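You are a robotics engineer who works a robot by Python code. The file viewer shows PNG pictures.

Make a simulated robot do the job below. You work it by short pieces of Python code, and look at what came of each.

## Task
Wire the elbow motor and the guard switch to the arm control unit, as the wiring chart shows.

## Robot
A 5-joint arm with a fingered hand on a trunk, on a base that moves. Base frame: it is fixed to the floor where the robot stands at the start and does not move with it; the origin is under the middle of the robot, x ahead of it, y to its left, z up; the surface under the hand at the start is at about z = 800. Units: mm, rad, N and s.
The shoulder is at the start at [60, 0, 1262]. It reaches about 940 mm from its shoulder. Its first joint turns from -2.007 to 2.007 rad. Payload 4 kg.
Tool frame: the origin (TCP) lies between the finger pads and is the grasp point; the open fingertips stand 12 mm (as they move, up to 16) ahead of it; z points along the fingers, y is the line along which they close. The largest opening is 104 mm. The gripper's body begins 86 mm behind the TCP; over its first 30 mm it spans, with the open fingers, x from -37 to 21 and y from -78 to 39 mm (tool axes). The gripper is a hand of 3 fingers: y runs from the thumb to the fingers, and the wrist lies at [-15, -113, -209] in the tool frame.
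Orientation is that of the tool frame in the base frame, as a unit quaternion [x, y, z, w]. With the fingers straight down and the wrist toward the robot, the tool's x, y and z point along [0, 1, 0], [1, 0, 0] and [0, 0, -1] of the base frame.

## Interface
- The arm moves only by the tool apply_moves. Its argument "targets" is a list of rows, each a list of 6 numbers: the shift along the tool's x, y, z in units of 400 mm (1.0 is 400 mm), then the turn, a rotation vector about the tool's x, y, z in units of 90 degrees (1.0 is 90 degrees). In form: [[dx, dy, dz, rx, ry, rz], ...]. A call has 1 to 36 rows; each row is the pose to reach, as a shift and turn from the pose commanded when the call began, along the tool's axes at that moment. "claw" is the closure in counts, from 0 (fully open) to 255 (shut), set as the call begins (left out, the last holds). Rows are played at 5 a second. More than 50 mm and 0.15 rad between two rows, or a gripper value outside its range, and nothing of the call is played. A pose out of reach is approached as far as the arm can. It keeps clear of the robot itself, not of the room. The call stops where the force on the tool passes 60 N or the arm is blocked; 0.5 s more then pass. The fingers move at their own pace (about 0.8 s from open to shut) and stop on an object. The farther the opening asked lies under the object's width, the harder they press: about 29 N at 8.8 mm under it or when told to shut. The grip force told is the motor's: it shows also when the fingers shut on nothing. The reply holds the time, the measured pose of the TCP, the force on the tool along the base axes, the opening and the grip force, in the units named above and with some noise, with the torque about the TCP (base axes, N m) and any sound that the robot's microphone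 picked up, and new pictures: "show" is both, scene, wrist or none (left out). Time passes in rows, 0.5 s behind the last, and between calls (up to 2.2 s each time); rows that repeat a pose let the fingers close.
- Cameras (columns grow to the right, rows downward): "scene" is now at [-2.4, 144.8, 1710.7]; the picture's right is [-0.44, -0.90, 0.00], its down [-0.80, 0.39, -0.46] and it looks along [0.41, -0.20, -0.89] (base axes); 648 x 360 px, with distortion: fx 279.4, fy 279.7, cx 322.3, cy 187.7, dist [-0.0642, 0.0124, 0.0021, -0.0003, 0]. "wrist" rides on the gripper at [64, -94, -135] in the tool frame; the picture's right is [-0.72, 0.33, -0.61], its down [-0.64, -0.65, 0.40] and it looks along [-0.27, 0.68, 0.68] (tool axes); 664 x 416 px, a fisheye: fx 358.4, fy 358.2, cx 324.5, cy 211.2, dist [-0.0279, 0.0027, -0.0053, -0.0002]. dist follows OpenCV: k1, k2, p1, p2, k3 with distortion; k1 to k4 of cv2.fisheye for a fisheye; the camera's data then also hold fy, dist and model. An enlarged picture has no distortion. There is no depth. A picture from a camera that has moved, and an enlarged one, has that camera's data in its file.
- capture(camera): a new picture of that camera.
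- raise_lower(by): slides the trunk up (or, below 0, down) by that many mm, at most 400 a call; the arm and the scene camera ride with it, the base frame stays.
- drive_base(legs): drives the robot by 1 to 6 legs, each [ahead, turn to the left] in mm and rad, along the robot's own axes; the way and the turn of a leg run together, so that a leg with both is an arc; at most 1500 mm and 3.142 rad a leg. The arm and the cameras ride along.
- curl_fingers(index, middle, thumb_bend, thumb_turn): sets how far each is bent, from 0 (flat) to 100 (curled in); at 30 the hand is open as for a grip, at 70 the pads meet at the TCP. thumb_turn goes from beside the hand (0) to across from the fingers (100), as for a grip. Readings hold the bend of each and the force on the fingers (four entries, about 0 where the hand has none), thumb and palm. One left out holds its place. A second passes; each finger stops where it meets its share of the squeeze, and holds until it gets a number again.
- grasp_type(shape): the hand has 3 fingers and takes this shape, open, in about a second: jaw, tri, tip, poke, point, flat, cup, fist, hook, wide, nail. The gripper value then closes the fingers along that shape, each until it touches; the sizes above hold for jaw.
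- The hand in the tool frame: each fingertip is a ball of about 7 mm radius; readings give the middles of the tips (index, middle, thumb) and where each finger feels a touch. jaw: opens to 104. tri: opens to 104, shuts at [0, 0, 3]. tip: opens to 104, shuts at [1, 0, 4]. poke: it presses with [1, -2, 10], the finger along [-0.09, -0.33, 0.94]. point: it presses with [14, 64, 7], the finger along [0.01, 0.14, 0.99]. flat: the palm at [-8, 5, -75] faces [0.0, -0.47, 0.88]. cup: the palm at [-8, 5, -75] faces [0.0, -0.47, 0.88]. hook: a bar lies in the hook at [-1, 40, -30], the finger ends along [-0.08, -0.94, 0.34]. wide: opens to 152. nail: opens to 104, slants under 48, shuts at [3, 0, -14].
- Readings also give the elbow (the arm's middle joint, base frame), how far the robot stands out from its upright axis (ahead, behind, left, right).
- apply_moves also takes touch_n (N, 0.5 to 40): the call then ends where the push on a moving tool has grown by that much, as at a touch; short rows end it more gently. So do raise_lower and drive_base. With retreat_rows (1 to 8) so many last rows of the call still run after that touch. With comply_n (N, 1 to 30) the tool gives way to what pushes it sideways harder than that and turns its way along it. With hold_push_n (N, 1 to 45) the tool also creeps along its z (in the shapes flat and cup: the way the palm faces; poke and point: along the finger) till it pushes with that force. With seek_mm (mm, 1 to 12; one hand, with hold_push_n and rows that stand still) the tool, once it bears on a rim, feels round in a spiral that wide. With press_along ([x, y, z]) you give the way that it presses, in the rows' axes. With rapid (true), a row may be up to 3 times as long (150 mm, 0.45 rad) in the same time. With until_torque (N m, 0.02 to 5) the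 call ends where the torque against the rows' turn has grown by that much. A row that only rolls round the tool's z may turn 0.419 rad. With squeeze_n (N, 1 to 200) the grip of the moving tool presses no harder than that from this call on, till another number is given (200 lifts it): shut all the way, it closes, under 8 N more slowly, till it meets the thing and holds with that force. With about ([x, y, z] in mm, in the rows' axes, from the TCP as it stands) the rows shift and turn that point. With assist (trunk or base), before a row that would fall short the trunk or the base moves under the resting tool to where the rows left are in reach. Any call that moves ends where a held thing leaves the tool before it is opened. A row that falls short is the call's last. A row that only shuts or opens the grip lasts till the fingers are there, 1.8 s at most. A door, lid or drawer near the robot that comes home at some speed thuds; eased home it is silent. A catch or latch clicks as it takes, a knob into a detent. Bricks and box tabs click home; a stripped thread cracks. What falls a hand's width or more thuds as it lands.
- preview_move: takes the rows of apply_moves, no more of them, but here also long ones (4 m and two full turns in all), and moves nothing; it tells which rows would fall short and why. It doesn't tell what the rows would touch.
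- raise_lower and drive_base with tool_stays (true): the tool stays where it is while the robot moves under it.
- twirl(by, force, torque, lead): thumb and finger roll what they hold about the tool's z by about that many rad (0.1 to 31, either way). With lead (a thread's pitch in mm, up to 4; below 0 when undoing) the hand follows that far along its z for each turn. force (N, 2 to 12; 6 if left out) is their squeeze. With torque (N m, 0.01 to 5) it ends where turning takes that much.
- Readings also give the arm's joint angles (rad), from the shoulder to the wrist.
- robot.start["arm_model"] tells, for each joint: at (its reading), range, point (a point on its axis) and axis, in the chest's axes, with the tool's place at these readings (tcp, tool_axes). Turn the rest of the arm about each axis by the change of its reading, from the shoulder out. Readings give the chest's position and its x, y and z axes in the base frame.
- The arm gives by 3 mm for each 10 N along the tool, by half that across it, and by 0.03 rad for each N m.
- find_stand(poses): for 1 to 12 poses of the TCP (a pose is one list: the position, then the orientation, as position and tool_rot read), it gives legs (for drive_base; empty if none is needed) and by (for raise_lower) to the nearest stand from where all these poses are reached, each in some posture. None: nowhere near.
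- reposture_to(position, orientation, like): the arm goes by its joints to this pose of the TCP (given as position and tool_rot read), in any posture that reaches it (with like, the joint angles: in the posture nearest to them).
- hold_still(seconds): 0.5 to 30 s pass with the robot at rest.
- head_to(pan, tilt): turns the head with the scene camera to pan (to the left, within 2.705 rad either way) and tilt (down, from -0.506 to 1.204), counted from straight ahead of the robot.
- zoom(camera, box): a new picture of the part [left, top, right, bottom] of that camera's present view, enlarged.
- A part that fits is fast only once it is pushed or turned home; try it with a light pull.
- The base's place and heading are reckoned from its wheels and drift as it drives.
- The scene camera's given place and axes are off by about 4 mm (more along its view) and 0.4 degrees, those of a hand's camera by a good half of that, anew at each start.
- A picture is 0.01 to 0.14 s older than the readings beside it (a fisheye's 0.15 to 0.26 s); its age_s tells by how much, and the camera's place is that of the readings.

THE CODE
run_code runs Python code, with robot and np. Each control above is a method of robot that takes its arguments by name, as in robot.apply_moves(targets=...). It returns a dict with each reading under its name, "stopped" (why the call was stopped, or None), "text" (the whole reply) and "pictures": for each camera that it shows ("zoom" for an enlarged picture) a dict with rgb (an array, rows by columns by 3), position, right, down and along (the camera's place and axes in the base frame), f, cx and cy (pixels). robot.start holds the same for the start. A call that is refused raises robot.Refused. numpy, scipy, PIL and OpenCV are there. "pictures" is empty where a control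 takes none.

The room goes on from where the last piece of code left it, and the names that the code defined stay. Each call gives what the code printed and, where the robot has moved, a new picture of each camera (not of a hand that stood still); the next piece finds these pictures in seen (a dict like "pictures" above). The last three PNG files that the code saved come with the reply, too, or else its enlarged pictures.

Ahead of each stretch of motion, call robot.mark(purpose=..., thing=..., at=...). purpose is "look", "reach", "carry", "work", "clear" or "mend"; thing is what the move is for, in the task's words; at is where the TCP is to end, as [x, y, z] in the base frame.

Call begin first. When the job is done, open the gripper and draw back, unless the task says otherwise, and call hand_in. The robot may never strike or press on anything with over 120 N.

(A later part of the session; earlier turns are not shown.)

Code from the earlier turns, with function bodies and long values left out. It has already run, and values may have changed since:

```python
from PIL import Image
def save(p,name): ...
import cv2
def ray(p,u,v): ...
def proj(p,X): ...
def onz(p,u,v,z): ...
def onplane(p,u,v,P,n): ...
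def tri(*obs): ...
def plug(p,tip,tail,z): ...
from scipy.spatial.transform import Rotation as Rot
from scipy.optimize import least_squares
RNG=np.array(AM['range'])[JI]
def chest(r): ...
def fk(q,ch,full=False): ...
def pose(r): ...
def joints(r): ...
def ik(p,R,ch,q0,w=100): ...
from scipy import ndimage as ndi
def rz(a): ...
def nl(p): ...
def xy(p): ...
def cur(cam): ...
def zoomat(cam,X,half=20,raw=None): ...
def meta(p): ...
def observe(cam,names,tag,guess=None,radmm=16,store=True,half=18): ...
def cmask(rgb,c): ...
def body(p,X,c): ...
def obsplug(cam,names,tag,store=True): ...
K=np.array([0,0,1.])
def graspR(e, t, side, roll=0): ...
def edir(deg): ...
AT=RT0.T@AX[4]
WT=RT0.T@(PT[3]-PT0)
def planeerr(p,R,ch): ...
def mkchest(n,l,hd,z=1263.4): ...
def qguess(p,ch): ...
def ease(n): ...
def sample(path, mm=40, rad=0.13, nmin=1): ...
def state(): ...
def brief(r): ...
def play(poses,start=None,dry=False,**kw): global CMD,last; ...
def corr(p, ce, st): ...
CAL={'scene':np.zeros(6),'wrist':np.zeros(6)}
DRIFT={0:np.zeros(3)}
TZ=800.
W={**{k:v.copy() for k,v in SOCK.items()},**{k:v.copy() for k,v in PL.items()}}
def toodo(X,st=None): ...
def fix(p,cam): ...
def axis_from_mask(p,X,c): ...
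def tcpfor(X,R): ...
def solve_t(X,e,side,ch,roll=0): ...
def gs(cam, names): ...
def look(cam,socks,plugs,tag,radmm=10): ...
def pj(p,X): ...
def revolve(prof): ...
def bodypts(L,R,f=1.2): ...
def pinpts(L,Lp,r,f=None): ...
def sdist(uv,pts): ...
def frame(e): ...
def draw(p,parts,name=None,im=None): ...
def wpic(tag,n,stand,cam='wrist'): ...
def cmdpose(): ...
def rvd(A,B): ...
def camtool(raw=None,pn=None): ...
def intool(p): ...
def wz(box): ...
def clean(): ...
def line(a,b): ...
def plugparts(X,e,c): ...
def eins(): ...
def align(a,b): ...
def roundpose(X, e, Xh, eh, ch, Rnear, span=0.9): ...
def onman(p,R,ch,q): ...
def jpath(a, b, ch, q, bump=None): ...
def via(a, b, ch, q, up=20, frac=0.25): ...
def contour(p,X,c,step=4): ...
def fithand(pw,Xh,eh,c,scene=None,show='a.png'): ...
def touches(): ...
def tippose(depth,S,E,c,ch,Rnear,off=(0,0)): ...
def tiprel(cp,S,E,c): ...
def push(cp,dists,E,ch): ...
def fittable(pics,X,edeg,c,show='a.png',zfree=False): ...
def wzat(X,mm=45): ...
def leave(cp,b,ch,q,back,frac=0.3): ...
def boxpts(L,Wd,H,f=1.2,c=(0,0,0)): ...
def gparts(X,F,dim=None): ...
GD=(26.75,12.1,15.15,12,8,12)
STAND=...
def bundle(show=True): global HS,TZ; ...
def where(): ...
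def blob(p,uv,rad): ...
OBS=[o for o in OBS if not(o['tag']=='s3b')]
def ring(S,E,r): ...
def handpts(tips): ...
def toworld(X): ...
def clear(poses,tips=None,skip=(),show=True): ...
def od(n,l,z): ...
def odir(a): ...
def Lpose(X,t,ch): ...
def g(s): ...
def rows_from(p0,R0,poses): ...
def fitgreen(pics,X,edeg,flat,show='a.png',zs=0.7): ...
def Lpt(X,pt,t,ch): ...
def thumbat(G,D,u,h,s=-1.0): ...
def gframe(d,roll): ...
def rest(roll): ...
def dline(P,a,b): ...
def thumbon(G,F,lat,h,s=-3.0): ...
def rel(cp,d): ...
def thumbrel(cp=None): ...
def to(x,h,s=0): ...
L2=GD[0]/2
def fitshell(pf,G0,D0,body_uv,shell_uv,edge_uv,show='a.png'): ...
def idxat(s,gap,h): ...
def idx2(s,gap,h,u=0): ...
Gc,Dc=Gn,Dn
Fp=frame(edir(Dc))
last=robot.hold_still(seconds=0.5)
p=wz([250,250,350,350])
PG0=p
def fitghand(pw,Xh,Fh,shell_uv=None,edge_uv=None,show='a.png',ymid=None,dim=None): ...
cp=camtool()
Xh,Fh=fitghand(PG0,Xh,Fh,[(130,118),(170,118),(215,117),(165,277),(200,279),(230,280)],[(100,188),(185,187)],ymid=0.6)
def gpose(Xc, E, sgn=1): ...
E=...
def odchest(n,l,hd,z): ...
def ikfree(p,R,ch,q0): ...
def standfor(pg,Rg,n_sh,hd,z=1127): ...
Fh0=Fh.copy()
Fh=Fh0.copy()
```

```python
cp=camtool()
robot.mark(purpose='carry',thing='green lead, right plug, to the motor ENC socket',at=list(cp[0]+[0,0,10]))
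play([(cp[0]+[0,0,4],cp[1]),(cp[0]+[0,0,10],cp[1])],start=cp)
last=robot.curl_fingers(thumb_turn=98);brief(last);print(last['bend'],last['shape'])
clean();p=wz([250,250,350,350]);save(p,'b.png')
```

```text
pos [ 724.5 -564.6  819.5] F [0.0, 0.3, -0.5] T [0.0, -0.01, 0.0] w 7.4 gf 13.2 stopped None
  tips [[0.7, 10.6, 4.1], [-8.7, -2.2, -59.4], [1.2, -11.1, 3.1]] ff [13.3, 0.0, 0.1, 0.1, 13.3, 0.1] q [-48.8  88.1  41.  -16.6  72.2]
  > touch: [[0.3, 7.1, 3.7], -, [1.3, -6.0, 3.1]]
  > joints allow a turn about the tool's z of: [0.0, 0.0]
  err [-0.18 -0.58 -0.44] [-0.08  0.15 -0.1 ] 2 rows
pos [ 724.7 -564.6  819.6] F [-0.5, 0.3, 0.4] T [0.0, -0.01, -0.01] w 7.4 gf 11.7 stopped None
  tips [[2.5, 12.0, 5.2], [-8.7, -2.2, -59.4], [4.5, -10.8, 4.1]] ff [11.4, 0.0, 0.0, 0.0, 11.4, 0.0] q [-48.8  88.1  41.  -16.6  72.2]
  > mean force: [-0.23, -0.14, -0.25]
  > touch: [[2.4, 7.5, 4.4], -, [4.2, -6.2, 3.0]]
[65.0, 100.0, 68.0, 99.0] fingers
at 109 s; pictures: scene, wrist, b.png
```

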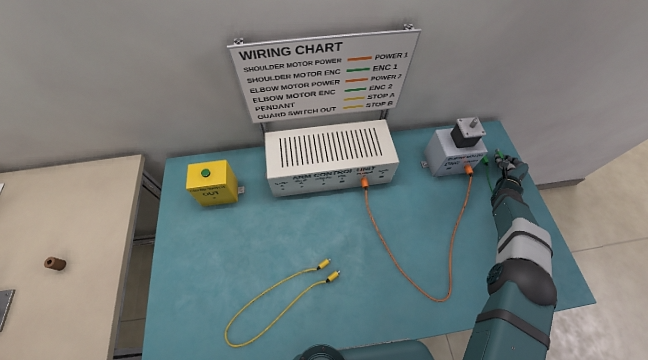

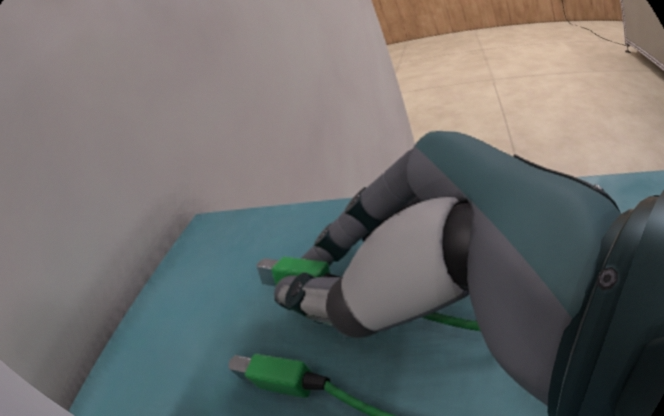

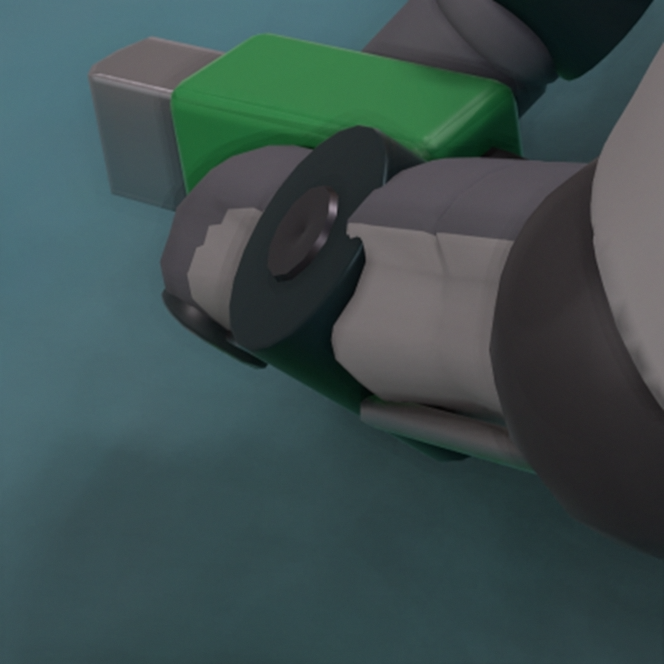

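```python
last=robot.hold_still(seconds=1.0);brief(last)
p2=wz([250,250,350,350]);print('change',np.abs(p2['rgb'].astype(int)-p['rgb']).mean())
def fitghand(pw,Xh,Fh,shell_uv=None,edge_uv=None,show='a.png',ymid=None,bedge_uv=None,sig=10):
    pt=intool(pw);cw,s=contour(pt,Xh,'g',3);dim=GD
    def un(x): return x[:3],Rot.from_rotvec(np.radians(x[3:6])).as_matrix()@Fh
    def f(x,sc=0.15):
        X,F=un(x);B,Sh=gparts(X,F,dim);d=sdist(pj(pt,B),cw)/s
        r=[np.sign(d)*np.sqrt(np.log1p((d/sc)**2))*0.4,[(X[1]-ymid)/0.7],x[3:6]/sig]
        if shell_uv is not None:r.append(sdist(pj(pt,Sh),np.array(shell_uv,float))/s/0.12)
        if edge_uv is not None:
            e_=pj(pt,np.array([[L2,dim[4]/2-.2,dim[5]/2-.2],[L2+12,dim[4]/2-.2,dim[5]/2-.2]])@F.T+X);r.append(dline(np.array(edge_uv,float),*e_)/s/0.2)
        if bedge_uv is not None:
            e_=pj(pt,np.array([[-10,dim[1]/2-.35,dim[2]/2-.35],[10,dim[1]/2-.35,dim[2]/2-.35]])@F.T+X);r.append(dline(np.array(bedge_uv,float),*e_)/s/0.4)
        return np.concatenate(r)
    b0=[least_squares(lambda x:f(x,1.0),np.r_[Xh+k*Fh[:,0],0,0,r_]) for k in(-2,2) for r_ in(-10,0,10)]
    best=min((least_squares(f,b.x) for b in b0),key=lambda z:z.cost);X,F=un(best.x)
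    im=draw(pt,gparts(X,F,dim))
    for u in cw:cv2.circle(im,tuple(int(v) for v in u),1,(0,0,255),-1)
    if show:Image.fromarray(im).save(show)
    e=F[:,0];print('Xh',X,'t',np.degrees(np.arctan2(e[2],e[0])).round(2),'nose toward +y',np.degrees(np.arcsin(e[1])).round(2),'roll',np.degrees(np.arcsin(F[1,2])).round(2),'twist',np.degrees(np.arcsin(F[0,1])).round(2),'tip',X+e*(L2+12),'cost',best.cost.round(1))
    return X,F
Xh0=Xh.copy();clean();save(p2,'b.png')
Xh,Fh=fitghand(p2,Xh0+[2,0,1],Rot.from_rotvec([0,0,0.2]).as_matrix()@Fh0,[(160,37),(190,44),(218,51),(115,194),(145,201),(172,209)],[(96,75),(168,91)],ymid=0.7)
```

```text
pos [ 724.6 -564.6  819.6] F [0.5, 0.2, 0.4] T [0.01, 0.01, 0.02] w 7.4 gf 11.3 stopped None
  tips [[2.5, 12.0, 5.2], [-8.7, -2.2, -59.4], [3.7, -11.4, 2.4]] ff [11.4, 0.0, 0.1, 0.0, 11.3, 0.0] q [-48.8  88.1  41.  -16.6  72.2]
  > mean force: [-0.03, -0.12, -0.2]
  > touch: [[1.3, 7.1, 3.8], -, [3.4, -5.8, 3.1]]
change 14.84275808051483
Xh [2.55 1.39 5.22] t 58.9 nose toward +y 10.25 roll 21.9 twist 24.18 tip [15.44  5.91 26.6 ] cost 43.8
at 110 s; pictures: scene, wrist, b.png, a.png
```

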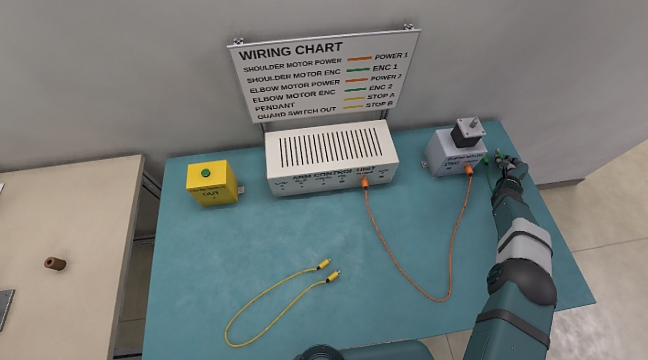

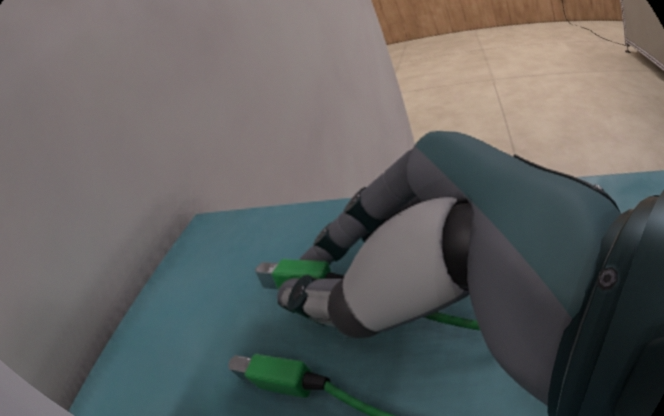

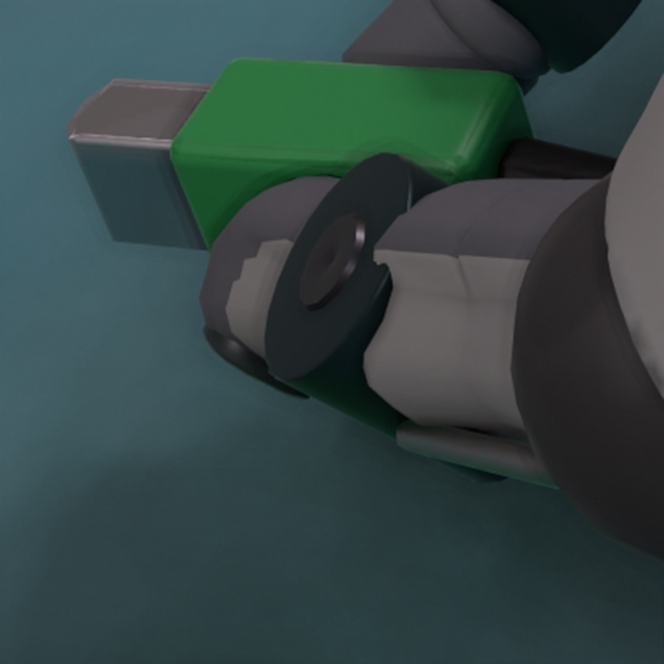

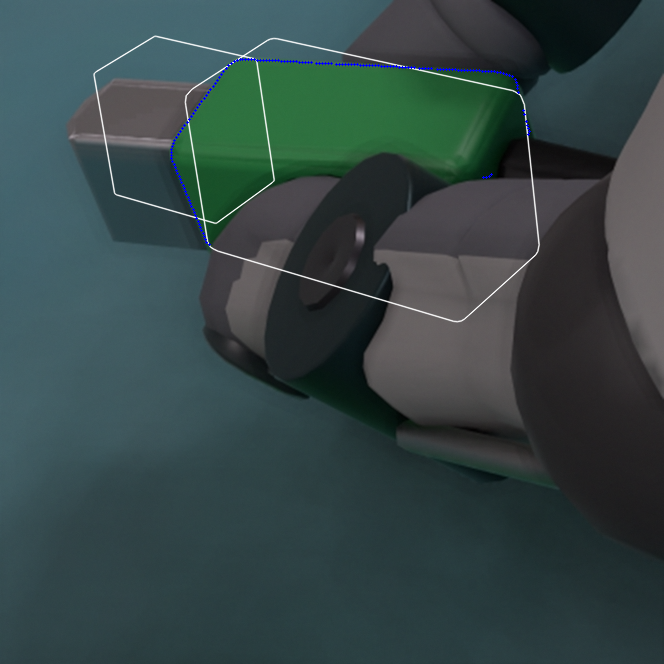

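```python
def shelledges(pt,X,F,reach=9):
    g=cv2.GaussianBlur(pt['rgb'].astype(np.float32),(0,0),1.2);out=[]
    cs=[(a*GD[4]/2,b*GD[5]/2) for a in(-1,1) for b in(-1,1)]
    ax=pj(pt,np.array([X+F[:,0]*18,X+F[:,0]*22]));d=ax[1]-ax[0];d/=np.linalg.norm(d);nn=np.array([-d[1],d[0]])
    offs=[(pj(pt,X+F@[20,a,b])[0]-ax[0])@nn for a,b in cs]
    B=pj(pt,gparts(X,F)[0])
    for k in(np.argmin(offs),np.argmax(offs)):
        for s_ in np.arange(15,23.5,1.0):
            u=pj(pt,X+F@[s_,*cs[k]])[0]
            if sdist(B,u[None])[0]<6:continue
            ts=np.arange(-reach,reach+.1,0.5);P=u+ts[:,None]*nn
            v=np.stack([ndi.map_coordinates(g[...,c],P[:,::-1].T,order=1) for c in range(3)],1)
            gr=np.linalg.norm(np.gradient(v,axis=0),axis=1)
            pk=[i for i in range(1,len(gr)-1) if gr[i]>=gr[i-1] and gr[i]>=gr[i+1] and gr[i]>0.45*gr.max()]
            if pk and gr.max()>0.6:out.append(P[pk[0] if k==np.argmin(offs) else pk[-1]])
    return np.array(out)
def fitg(pw,Xh,Fh,ymid,show='a.png'):
    import io,contextlib
    with contextlib.redirect_stdout(io.StringIO()): X,F=fitghand(pw,Xh,Fh,None,None,None,ymid,sig=8)
    su=shelledges(intool(pw),X,F,12)
    X,F=fitghand(pw,X,F,su if len(su)>3 else None,None,show,ymid,sig=8)
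    if show:
        im=np.array(Image.open(show))
        for u in su:cv2.circle(im,tuple(int(round(v)) for v in u),2,(255,0,0),-1)
        Image.fromarray(im).save(show)
    return X,F
clean()
Xa,Fa=fitghand(p2,Xh0+[2,0,0],Rot.from_rotvec([0,0,0.15]).as_matrix()@Fh0,[(118,79),(165,82),(207,84),(118,240),(160,244),(202,248)],[(80,136),(168,140)],ymid=0.7,show='b.png')
Xh,Fh=fitg(p2,Xh0+[2,0,0],Rot.from_rotvec([0,0,0.15]).as_matrix()@Fh0,0.7)
def needs(name,n_sh=30,hd=-64):
    E=eins();pg,Rg=gpose(toodo(W[name])-L2*E,E);c=standfor(pg,Rg,n_sh,hd);cB=odchest(*c,hd,1127)
    qq,er,ea=ikfree(pg,Rg,cB,np.radians([-93,70,60,0,170]));print(name,'centre',np.round(c),'q',np.degrees(qq),clear([(pg,Rg)],show=False)['table']);return c
needs('mENC')
```

```text
Xh [2.36 1.14 5.68] t 61.71 nose toward +y 2.21 roll 9.89 twist 9.75 tip [14.38  2.12 28.  ] cost 11.1
Xh [2.38 0.76 4.77] t 58.02 nose toward +y -0.69 roll 7.77 twist 6.22 tip [15.82  0.45 26.29] cost 4.1
mENC centre [   4. -552.] q [-90.66  66.57  73.81  -8.96 171.7 ] (5.8, 0, 3)
at 110 s; pictures: b.png, a.png
```

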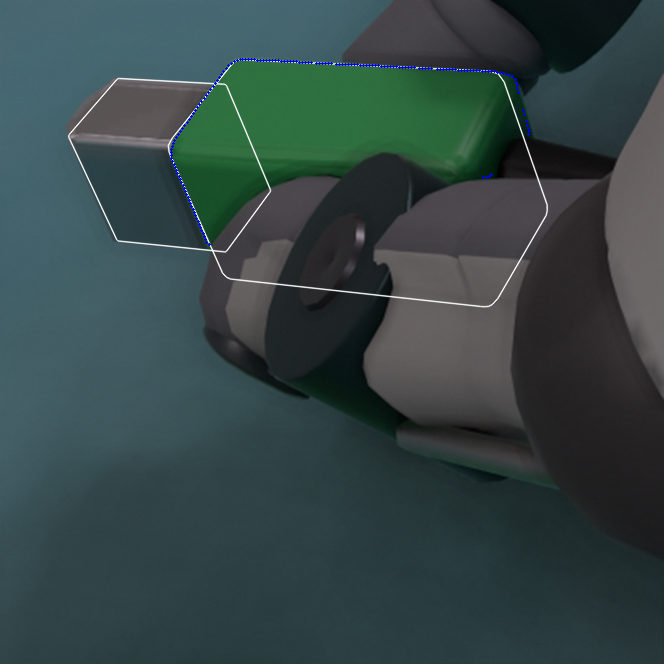

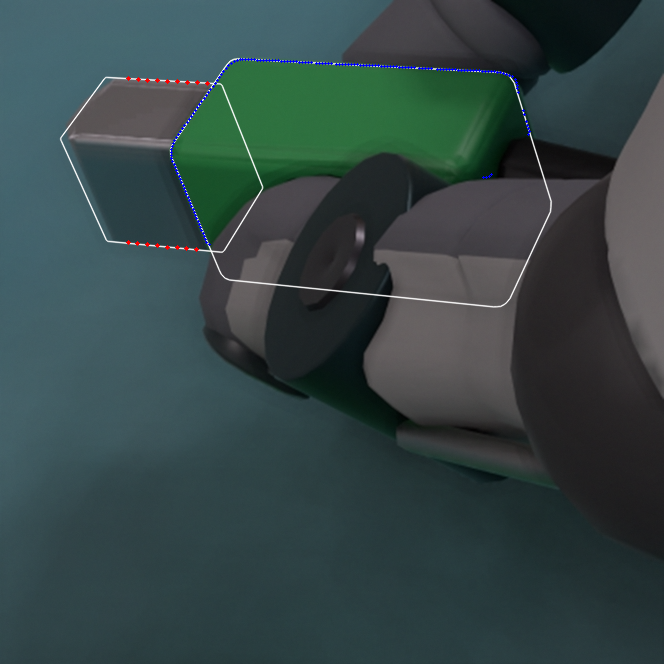

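```python
def simlegs(c,h,legs,n=12):
    out=[(c[0],c[1],h)]
    for d,th in legs:
        for i in range(n):
            x,y,hh=out[-1];hm=np.radians(hh)+th/n/2;out.append((x+d/n*np.cos(hm),y+d/n*np.sin(hm),hh+np.degrees(th/n)))
    return np.array(out)
COL=np.array([[-157,125],[-157,-125],[-50,125],[-50,-125]])
def metrics(P,wr):
    h=np.radians(P[:,2]);sh=P[:,:2]+60*np.c_[np.cos(h),np.sin(h)];d=np.array(wr[:2])-sh
    J=np.degrees(np.arctan2(d[:,1],d[:,0]))-P[:,2];reach=np.hypot(*d.T)
    def legd(L): return np.linalg.norm(np.maximum(np.abs(P[:,:2]-L)-20,0),axis=1)-286
    col=np.max([P[:,0]+cx*np.cos(h)-cy*np.sin(h) for cx,cy in COL],0)
    return J,reach,np.minimum(legd([360,-500]),legd([360,580])),305-col
def planlegs(c,h,goal,hg,wr,nl_=3,Jmax=96,x0=None,legmin=55,colmin=22,rmax=680):
    def f(x):
        legs=x.reshape(-1,2)*[300,1];P=simlegs(c,h,legs);J,re,lg,col=metrics(P,wr)
        return np.r_[(P[-1,:2]-goal)*1.0,(P[-1,2]-hg)*2,np.maximum(np.abs(J)-Jmax,0),np.maximum(re-rmax,0)*0.3,np.maximum(legmin-lg,0)*0.3,np.maximum(colmin-col,0)*0.5,legs[:,1]*4,np.diff(legs[:,0])*0.003]
    s=least_squares(f,np.array(x0,float).ravel()/np.tile([300,1],len(x0)));legs=s.x.reshape(-1,2)*[300,1];P=simlegs(c,h,legs);J,re,lg,col=metrics(P,wr)
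    print('legs',legs.round(3).tolist(),'end',P[-1],'J',J.min().round(),J.max().round(),'reach',re.min().round(),re.max().round(),'leg',lg.min().round(),'col',col.min().round());return legs
c,h=where();cp=camtool();ch,q,_,_=state();goal=np.array([0,-554.])
def vertpose(p,ch,rho):
    def f(q):
        pp,R=fk(np.r_[q,rho],ch);return np.r_[pp-p,200*((R@AT)[:2])]
    s=least_squares(f,np.r_[qguess(p,ch)[0],1.1,1.0,1.0]);return np.r_[s.x,rho]
pv=od(625,-365,885);qv=vertpose(pv,ch,np.radians(92));Rv=fk(qv,ch)[1];wr=nl(toworld(pv+Rv@WT)[0]);print(np.degrees(qv),wr,'nose',Rv@Fh[:,0])
cB=odchest(*goal,-64,1127);print(np.degrees(ik(pv,Rv,cB,np.radians([-86,60,60,60,160]))[0]))
legs=planlegs(c,h,goal,-64,wr,x0=[[130,-0.3],[280,0],[310,0.77]])
g,qb=via(cp,(pv,Rv),ch,q,up=30,frac=0.2);poses=sample(g,mm=30,rad=0.12);print(len(poses),np.degrees(qb))
for p_,R_ in poses[::2]:print(nl(toworld(p_)[0]).round(),nl(toworld(p_+R_@(Xh+25*Fh[:,0]))[0]).round())
clear(poses);play(poses,start=cp,dry=True)
```

```text
base centre n,l,z [ 127.99  139.15 1127.2 ] heading -91.24
[-46.54  62.52  54.91  62.56  92.  ] [ 588.99 -378.24 1120.34] nose [ 0.73 -0.13 -0.67]
[-86.21  54.19  71.21  54.61 158.91]
legs [[167.522, -0.594], [363.696, 0.569], [203.274, 0.499]] end [   0.08 -553.99  -64.07] J 47.0 96.0 reach 608.0 650.0 leg 56.0 col 23.0
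12 [-46.54  62.52  54.91  62.56  92.  ]
[ 786. -470.  835.] [ 816. -472.  837.]
[ 757. -451.  856.] [ 787. -454.  854.]
[ 726. -431.  863.] [ 755. -434.  856.]
[ 695. -411.  870.] [ 723. -414.  858.]
[ 664. -390.  877.] [ 689. -393.  861.]
[ 633. -370.  883.] [ 655. -371.  863.]
{'motor': (37.3, 0, 10), 'table': (27.8, 0, 6)}
12 rows; every row is in reach
fingertips at the last pose, as now bent (base frame): [[575.0, -444.0, 872.0], [547.0, -451.0, 932.0], [590.0, -435.0, 888.0]]
at 110 s; pictures: scene, wrist
```

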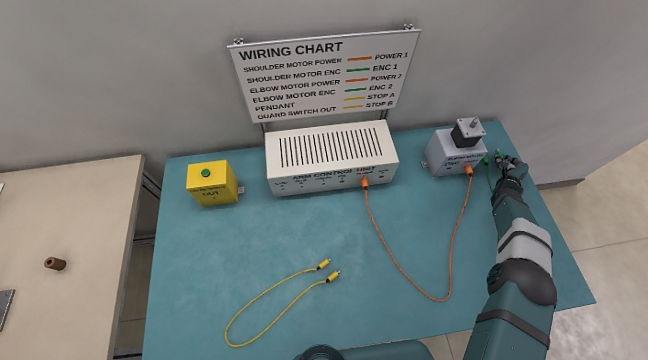

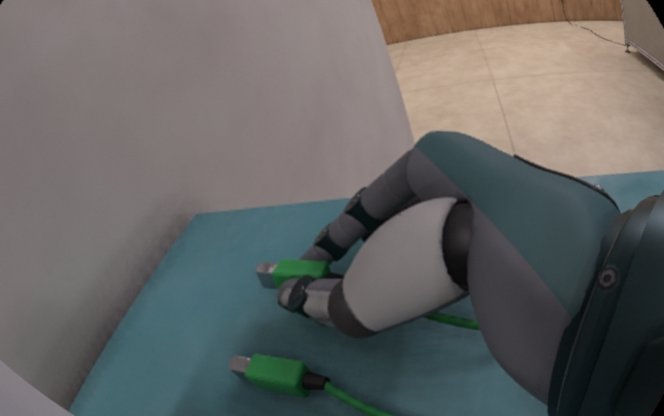

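```python
sc=corr(cur('scene'),CAL['scene'],DRIFT[STAND]);print([nl(onz(sc,*uv,TZ)).round() for uv in[(595,302),(440,333)]])
robot.mark(purpose='carry',thing='green lead, right plug, to the motor ENC socket',at=list(pv))
play(poses,start=cp)
legs=planlegs(c,h,goal,-64,wr,x0=legs.tolist(),colmin=36,legmin=52,Jmax=97)
last=robot.hold_still(seconds=0.5);clean();Xh,Fh=fitg(wz([250,250,350,350]),Xh,Fh,0.7);needs('mENC')
```

```text
[array([ 317., -557.,  800.]), array([ 317., -107.,  800.])]
pos [ 577.8 -438.6  882.7] F [0.3, 0.6, -0.9] T [0.01, -0.02, 0.01] w 7.4 gf 10.8 stopped None
  tips [[2.5, 12.0, 5.2], [-8.7, -2.2, -59.4], [3.7, -11.4, 2.4]] ff [11.3, 0.0, 0.1, 0.0, 11.2, 0.0] q [-46.4  62.5  55.3  62.   91.7]
  > touch: [[1.9, 7.9, 3.6], -, [3.1, -5.5, 4.3]]
  > joints allow a turn about the tool's z of: [0.175, -0.175]
  err [-2.21 -0.66 -2.3 ] [-0.17 -0.18  0.17] 12 rows
legs [[247.759, -0.498], [488.611, 0.804], [-16.831, 0.169]] end [   0.5  -553.81  -63.99] J 47.0 98.0 reach 593.0 650.0 leg 51.0 col 32.0
Xh [2.32 0.98 4.95] t 56.99 nose toward +y -2.35 roll 4.83 twist 2.78 tip [16.13 -0.06 26.21] cost 6.3
mENC centre [   4. -610.] q [-94.54  70.54  64.62  -3.6  176.3 ] (5.7, 0, 3)
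at 113 s; pictures: scene, wrist, a.png
```

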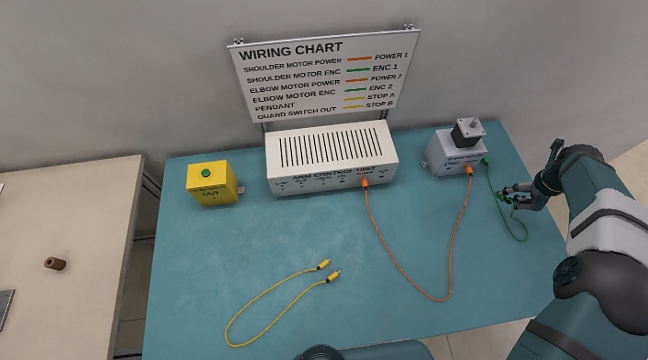

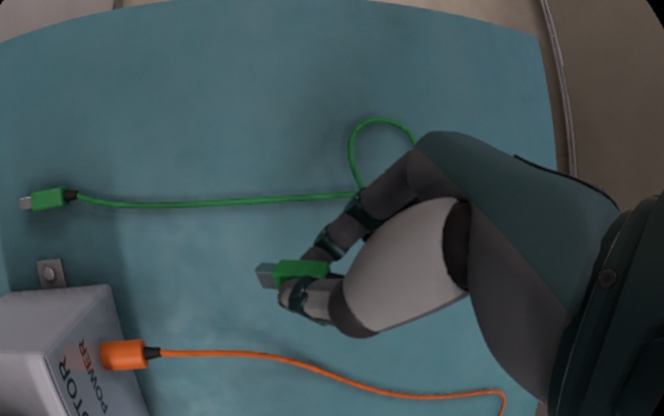

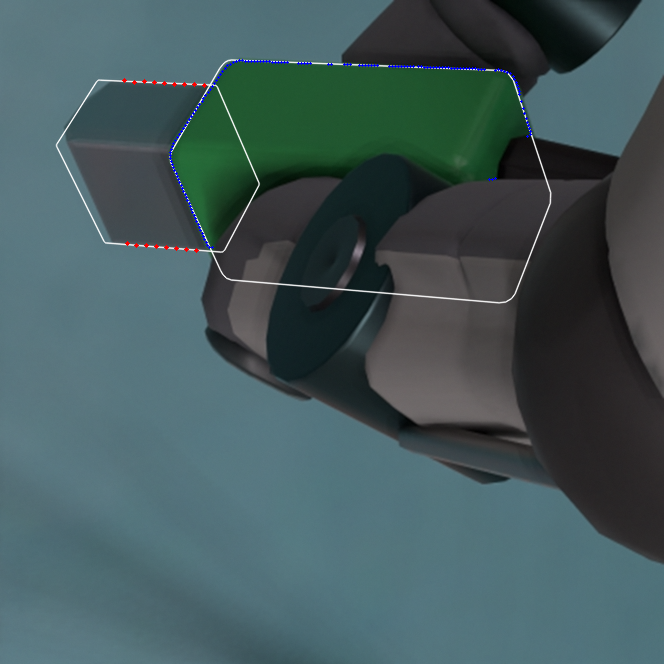

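```python
cp=camtool();Xw=cp[0]+cp[1]@Xh;ps=zoomat('scene',Xw,9);PS=fix(ps,'scene');clean()
im=draw(PS,gparts(Xw,cp[1]@Fh));Image.fromarray(cv2.resize(np.hstack([im[:,150:500],PS['rgb'][:,150:500]]),None,fx=2,fy=2,interpolation=cv2.INTER_CUBIC)).save('a.png')
pw=wz([252,245,332,305]);save(pw,'b.png');print(pw['f'],PS['f'])
```

```text
2477.0 3883.4
at 113 s; pictures: a.png, b.png
```

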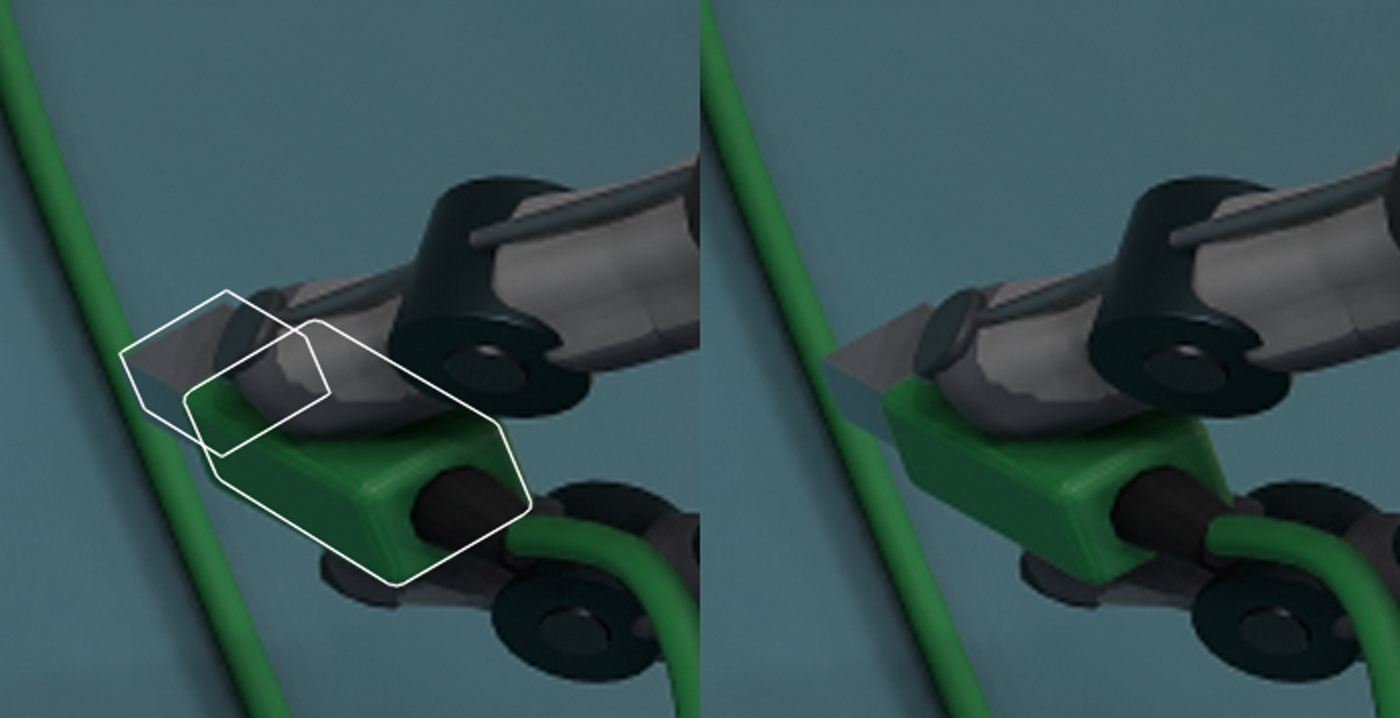

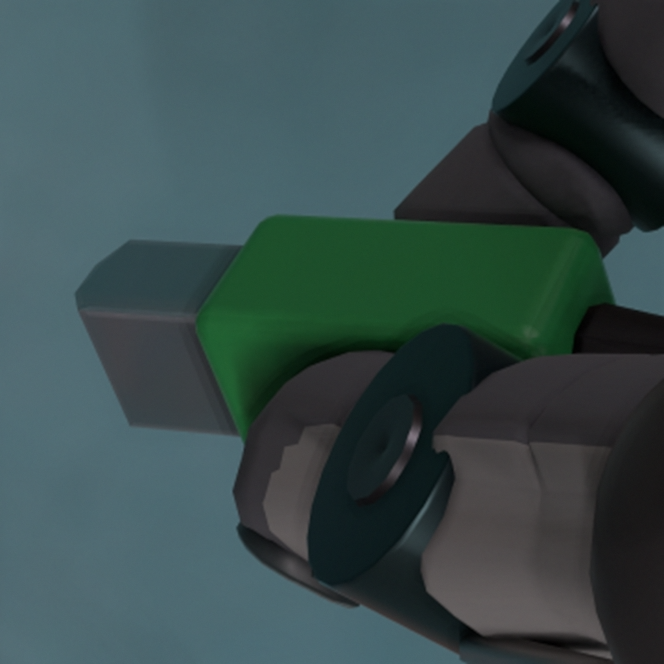

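```python
def fit2(pw,PS,cp,Xh,Fh,wc=None,sc_=None,ymid=0.7,free=False,show='a.png',wshell=None):
    pt=intool(pw);cw,s=contour(pt,Xh,'g',3);su=shelledges(pt,Xh,Fh,12) if wshell is None else wshell
    if PS is not None: cs,s2=contour(PS,cp[0]+cp[1]@Xh,'g',1)
    def un(x): return x[:3],Rot.from_rotvec(np.radians(x[3:6])).as_matrix()@Fh,tuple(np.array(GD)+x[8:14])
    def corners(X,F,dim,ids): return np.array([[dim[0]/2+dim[3],a*dim[4]/2,b*dim[5]/2] for a,b in ids])@F.T+X
    def f(x,k=0.15):
        X,F,dim=un(x);B,Sh=gparts(X,F,dim);d=sdist(pj(pt,B),cw)/s
        r=[np.sign(d)*np.sqrt(np.log1p((d/k)**2))*0.5,[(X[1]-ymid)/1.0],x[3:6]/10,x[6:8]/1.5,x[8:14]/(np.array([.3,.3,.3,1.5,.3,.3]) if free else 0.001)]
        if len(su)>3:r.append(sdist(pj(pt,Sh),su)/s/0.15)
        if wc:r.append((pj(pt,corners(X,F,dim,wc.keys()))-np.array(list(wc.values()))).ravel()/s/0.15)
        if PS is not None:
            Xw,Fw=cp[0]+cp[1]@X,cp[1]@F;d=sdist(pj(PS,gparts(Xw,Fw,dim)[0])+x[6:8]*s2,cs)/s2
            r.append(np.sign(d)*np.sqrt(np.log1p((d/(2*k))**2))*0.4)
            if sc_:r.append((pj(PS,corners(Xw,Fw,dim,sc_.keys()))+x[6:8]*s2-np.array(list(sc_.values()))).ravel()/s2/0.3)
        return np.concatenate(r)
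    b=least_squares(lambda x:f(x,0.6),np.r_[Xh,np.zeros(11)]);b=least_squares(f,b.x);X,F,dim=un(b.x)
    sd=np.sqrt(np.diag(np.linalg.pinv(b.jac.T@b.jac)))
    ims=[draw(pt,gparts(X,F,dim))]
    if PS is not None:
        P2=dict(PS);P2['cx']+=b.x[6]*s2;P2['cy']+=b.x[7]*s2;im=draw(P2,gparts(cp[0]+cp[1]@X,cp[1]@F,dim));ims.append(cv2.resize(im[:,144:503],(664,664),interpolation=cv2.INTER_CUBIC))
    if show:Image.fromarray(np.hstack(ims)).save(show)
    e=F[:,0];print('Xh',X,'t',np.degrees(np.arctan2(e[2],e[0])).round(2),'nose+y',np.degrees(np.arcsin(e[1])).round(2),'roll',np.degrees(np.arcsin(F[1,2])).round(2),'twist',np.degrees(np.arcsin(F[0,1])).round(2),'tip',X+e*(L2+12),'shift',b.x[6:8],'dim',np.array(dim),'sd',sd[:6],'cost',b.cost.round(1))
    return X,F,dim
def s2uv(u,v): return ((u-700+0.5)/2-0.5+150,(v+0.5)/2-0.5)
clean();GD=(26.75,12.1,15.15,11.2,8,12)
Xa,Fa,dim=fit2(pw,PS,cp,Xh,Fh,wc={(1,1):(79,311),(-1,1):(130,240),(1,-1):(129,425)},sc_={(1,-1):s2uv(824,358),(1,1):s2uv(925,302),(-1,-1):s2uv(838,408)},free=True)
```

```text
Xh [2.29 1.08 5.11] t 58.26 nose+y -1.41 roll 8.4 twist 6.4 tip [15.64  0.46 26.68] shift [ 0.04 -0.14] dim [26.99 12.21 14.89 11.13  7.92 11.77] sd [0.23 0.4  0.59 0.36 0.22 0.52] cost 24.5
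at 113 s; pictures: a.png
```

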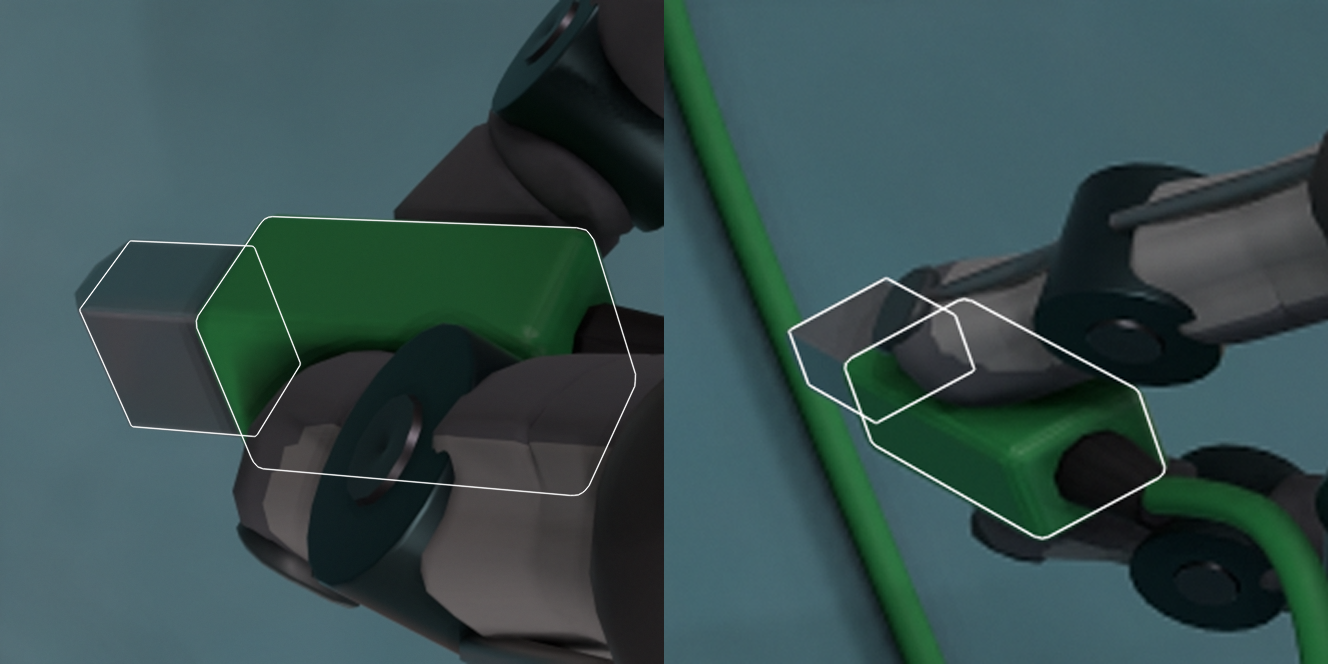

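```python
GD=(27.0,12.15,15.0,11.15,7.95,11.85);L2=13.5;Xh,Fh=Xa,Fa
goal=np.array(needs('mENC',n_sh=26));c,h=where();wr=nl(toworld(cp[0]+cp[1]@WT)[0])
COL=np.array([[-157-12,125-12],[-157,-125],[-50,125-12],[-50,-125]])  # table edge is at n=317
legs=planlegs(c,h,goal,-65,wr,x0=[[230,-0.5],[490,0.95]],colmin=36,legmin=52,Jmax=97)
```

```text
mENC centre [  -0. -545.] q [-90.08  66.43  73.36  -7.47 171.34] (6.9, 0, 3)
base centre n,l,z [ 127.89  139.14 1127.2 ] heading -91.24
legs [[201.556, -0.63], [524.829, 1.058]] end [   1.29 -545.09  -66.69] J 46.0 101.0 reach 604.0 649.0 leg 54.0 col 32.0
at 113 s; pictures: none, as the robot has not moved
```

```python
legs=planlegs(c,h,goal,-65,wr,x0=[[167,-0.55],[360,0.55],[200,0.47]],colmin=33,legmin=52,Jmax=96)
P=simlegs(c,h,legs);J,re,lg,col=metrics(P,wr)
if J.max()<99 and lg.min()>45 and col.min()>28 and (legs[:,0]>0).all():
    robot.mark(purpose='carry',thing='green lead, right plug, to the motor ENC socket',at=list(cp[0]))
    last=robot.drive_base(legs=legs.tolist(),tool_stays=True);STAND=4;DRIFT[4]=DRIFT[3].copy();print(last['text']);where()
```

```text
legs [[186.128, -0.572], [381.623, 0.612], [153.814, 0.417]] end [  -0.17 -544.92  -65.07] J 46.0 96.0 reach 604.0 649.0 leg 55.0 col 33.0
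time_s: 129.6
position: [570.0, -426.0, 881.0]
tool_rot: [0.851, -0.42, 0.14, -0.284]
ft_force: [0.5, -0.3, 0.7]
ft_torque: [-0.01, 0.01, 0.01]
grip_width: 7.3
grip_force: 11.1
shape: fingers
bend: [65.0, 100.0, 68.0, 100.0]
finger forces: [11.2, 0.0, 0.0, 0.1, 11.3, 0.0]
fingertips: [[2.5, 12.0, 5.2], [-8.7, -2.2, -59.4], [3.7, -11.4, 2.4]]
touch: [[2.7, 6.6, 4.1], -, [2.6, -4.9, 3.3]]
joint angles: [-1.499, 0.935, 0.0, 1.269, 0.0, 0.939, 2.749]
elbow: [235.5, -517.3, 1300.1]
trunk travel left (down, up): [-640.0, 350.0]
robot x, y, heading: [-71.6, -536.2, -1.24]
stands out: [286.0, 286.0, 673.0, 326.0]
chest position: [-67.0, -535.9, 1127.0]
chest axes: [[0.3272, -0.945, -0.0002], [0.945, 0.3272, -0.0002], [0.0003, -0.0001, 1.0]]
head pan, tilt: [1.449, 1.1]
base centre n,l,z [  -3.68 -546.62 1127.  ] heading -63.4
at 130 s; pictures: scene, wrist
```

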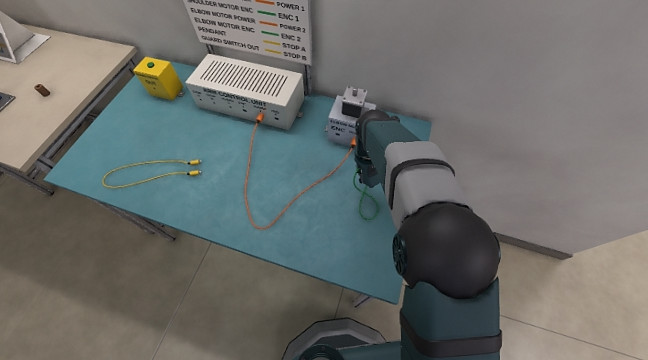

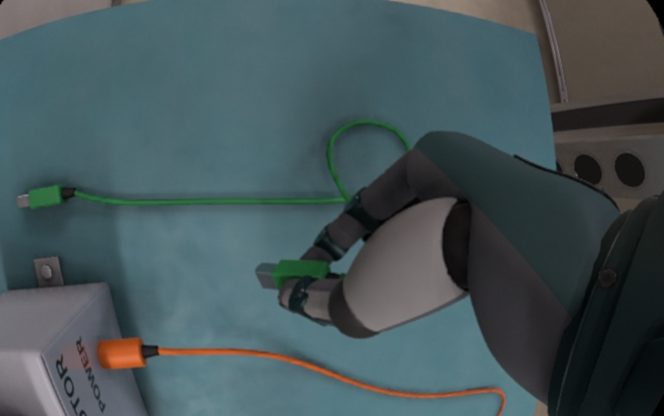

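```python
last=robot.hold_still(seconds=0.5);clean()
OBS=[o for o in OBS]
def relocate(names,tag):
    # rough drift from one clear socket, so that the guesses fall on the right holes
    o=observe('scene',names,tag,guess=gs('scene',names),radmm=26,store=False,half=22);return o
o=relocate(['gOUT','uA','uB','uP1','uE1','uE2','mENC'],'s4')
```

```text
gOUT no blob
uA no blob
uB no blob
uP1 no blob
uE1 [273.2 200.7] off mm [-23.5  11. ] area mm2 86.2 0.95
uE2 [280.8 202. ] off mm [-21.1   8.6] area mm2 82.6 0.96
mENC [278.6 191. ] off mm [-17.9   4.4] area mm2 78.6 0.96
at 130 s; pictures: scene, wrist, obs_scene.png
```

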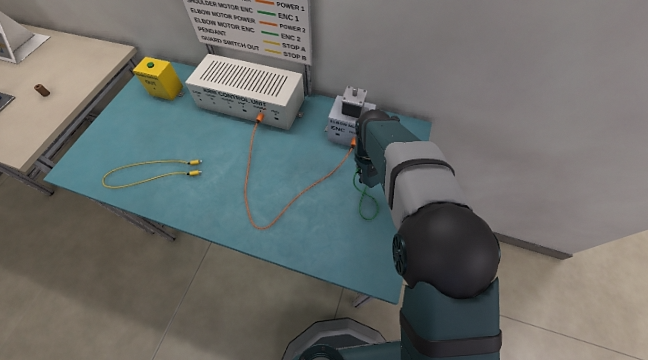

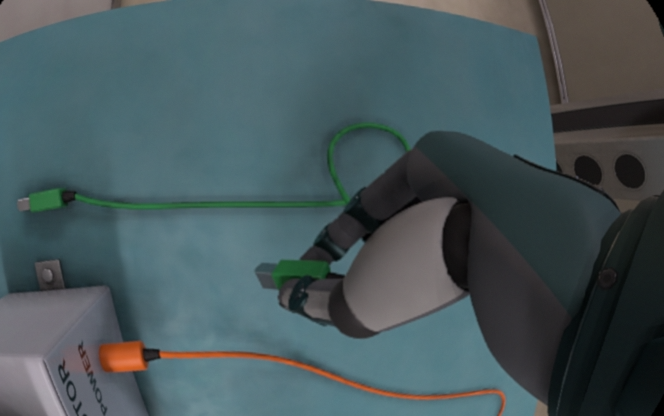

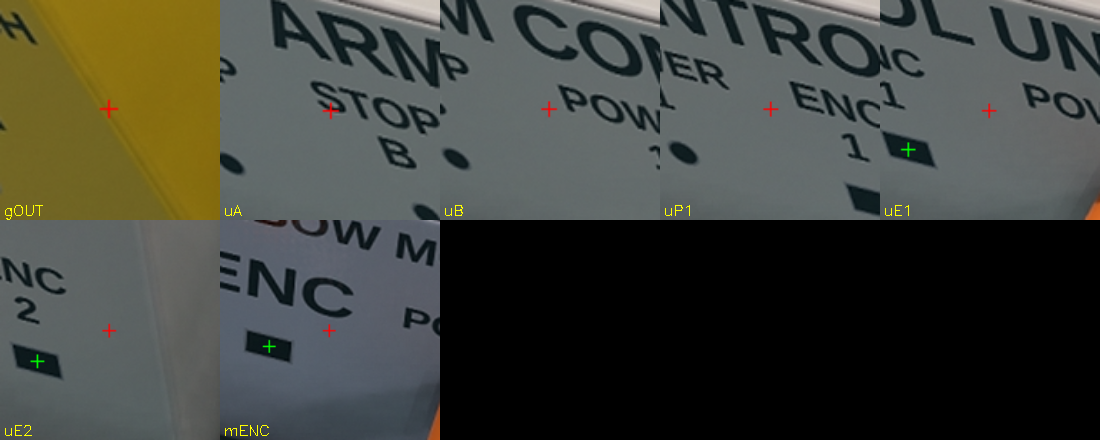

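```python
OBS+=list(o.values());bundle(False);clean()
look('scene',['gOUT','uA','uB','uP1'],['y1','y2'],'s4',radmm=9);look('wrist',[],['g1'],'s4');bundle();where()
cp=camtool();pw=wz([252,245,332,305]);Xw=cp[0]+cp[1]@Xh;PS=fix(zoomat('scene',Xw,9),'scene')
clean();save(pw,'b.png');save(PS,'c.png')
Xa,Fa,_=fit2(pw,None,cp,Xh,Fh)
```

```text
gOUT [329.5 185.4] off mm [-0.5  0.5] area mm2 28.1 0.99
uA [321.2 177.5] off mm [-0.1  0.3] area mm2 27.1 0.99
uB [325.4 180.5] off mm [-0.2  0.2] area mm2 26.9 1.0
uP1 [328.3 180.7] off mm [0.1 0.2] area mm2 32.7 0.99
y1 [324.1 184.7] [525.98 103.48 804.13] rect mm [15.95 37.39]
y2 [329.6 180.9] [488.22  87.75 804.34] rect mm [15.92 37.59]
g1 [353.1 336.5] [ 731.31 -499.99  807.77] rect mm [19.19 62.31]
cal {'scene': array([ 0.95, -3.56,  1.77,  0.3 , -0.01, -0.11]), 'wrist': array([ 0.16, -0.13,  0.49, -0.09, -0.08,  0.24])}
table 799.9 hs 49.81 [0.83 0.43] drift [10.03 -2.53  0.51] s4 [-0.07  0.11 -0.06 -0.01 -0.01 -0.01]
rms 0.14 []
unit normal -5.434375684870503
base centre n,l,z [  -0.3  -541.23 1127.  ] heading -64.92
Xh [2.34 0.67 4.83] t 58.61 nose+y -1.3 roll 7.39 twist 5.63 tip [15.62  0.09 26.59] shift [0. 0.] dim [27.   12.15 15.   11.15  7.95 11.85] sd [0.25 0.46 0.66 0.76 0.76 0.85] cost 7.6
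at 130 s; pictures: b.png, c.png, a.png
```

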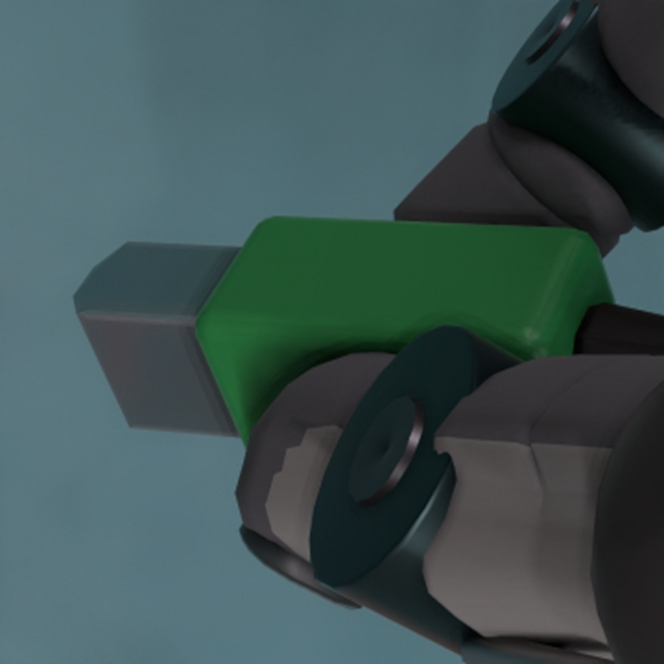

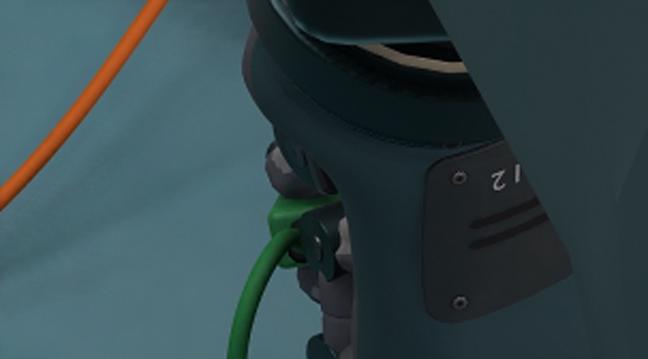

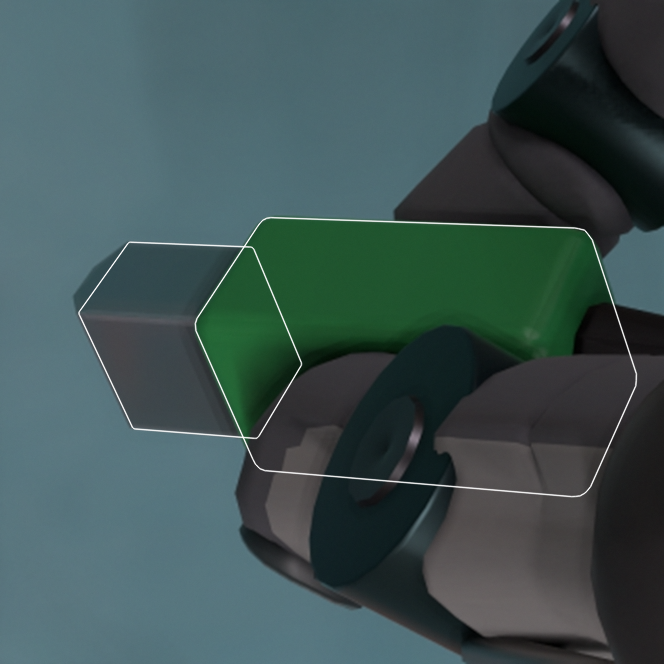

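```python
OBS=[o for o in OBS if not(o['tag']=='s4' and o['name']=='g1')];bundle(False)
Xh=(Xh+Xa)/2;Fh=Rot.from_matrix(np.array([Fh,Fa])).mean().as_matrix()
RHOMAX=np.radians(171.6)
def gtip(depth,S,E,ch,off=(0,0),q0=None,show=False):
    F=frame(E);Fw=np.c_[F[:,0],F[:,2],-F[:,1]];T=S+F@[depth,off[0],off[1]];th=Xh+Fh[:,0]*(L2+12)
    def f(q):
        p,R=fk(q,ch);return np.r_[(p+R@th-T)*5,np.degrees(Rot.from_matrix(R@Fh@Fw.T).as_rotvec())@F]
    s=least_squares(f,np.radians([-90,66,73,-7,170]) if q0 is None else q0,bounds=(RNG[:,0],np.r_[RNG[:4,1],RHOMAX]))
    if show:print('depth',depth,'q',np.degrees(s.x),'roll,pitch,yaw err',s.fun[3:])
    return fk(s.x,ch)
def grel(cp,S,E):
    F=frame(E);Fw=np.c_[F[:,0],F[:,2],-F[:,1]]
    v=(cp[0]+cp[1]@(Xh+Fh[:,0]*(L2+12))-S)@F;print('tip rel',v,'roll,pitch,yaw',np.degrees(Rot.from_matrix(cp[1]@Fh@Fw.T).as_rotvec())@F);return v
def handpts(tips):
    P=[(tips[0],7),(tips[2],7.5),(tips[0]*0.55+np.array([4,40,-30])*0.45,8),((4,tips[0][1]*0.45+28,-32),9),((-10,30,-69),11),((10,30,-69),11),((-9,23,-35),8),((-9,0,-35),8)]
    P+=[(tips[2]+[0,-10,-19],10),((0,tips[2][1]*0.5-38,-45),12),((0,-55,-68),18),((64,-94,-135),20),((40,-92,-150),18),((-15,-113,-209),55),((-15,-80,-165),48),((-15,-55,-132),42)]
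    P+=[((x,y,z),6) for x in(-31,15) for y in(-72,-20,33) for z in(-92,-116)]
    return np.array([p for p,r in P],float),np.array([r for p,r in P])
ch,q,_,_=state();cp=camtool();S=toodo(W['mENC']);E=eins()
for d in(-14,0,12):gtip(d,S,E,ch,show=True)
P1=gtip(-32,S,E,ch,(0,28),show=True);P2=gtip(-13,S,E,ch)
f,qb=jpath(cp,P1,ch,q,bump=lambda s:K*10*np.sin(np.pi*s));poses=sample(f,mm=30,rad=0.12)
poses+=[gtip(d,S,E,ch,(0,h)) for d,h in[(-25,17),(-19,8),(-15,2.5),(-13,0)]]
clear(poses);play(poses,start=cp,dry=True)
```

```text
depth -14 q [-91.62  63.41  80.58 -11.98 171.6 ] roll,pitch,yaw err [-0.2 -0.1  0.6]
depth 0 q [-91.17  65.    76.89  -9.88 171.6 ] roll,pitch,yaw err [-0.2  -0.1   0.15]
depth 12 q [-90.8   66.46  73.55  -8.01 171.6 ] roll,pitch,yaw err [-0.2  -0.1  -0.22]
depth -32 q [-92.22  57.79  86.87 -12.66 171.6 ] roll,pitch,yaw err [-0.19 -0.1   1.21]
{'motor': (27.3, 12, 0), 'table': (11.9, 12, 3), 'oM': (29.8, 11, 2)}
13 rows; every row is in reach
fingertips at the last pose, as now bent (base frame): [[671.0, -334.0, 838.0], [610.0, -351.0, 857.0], [671.0, -334.0, 861.0]]
at 130 s; pictures: scene, wrist
```

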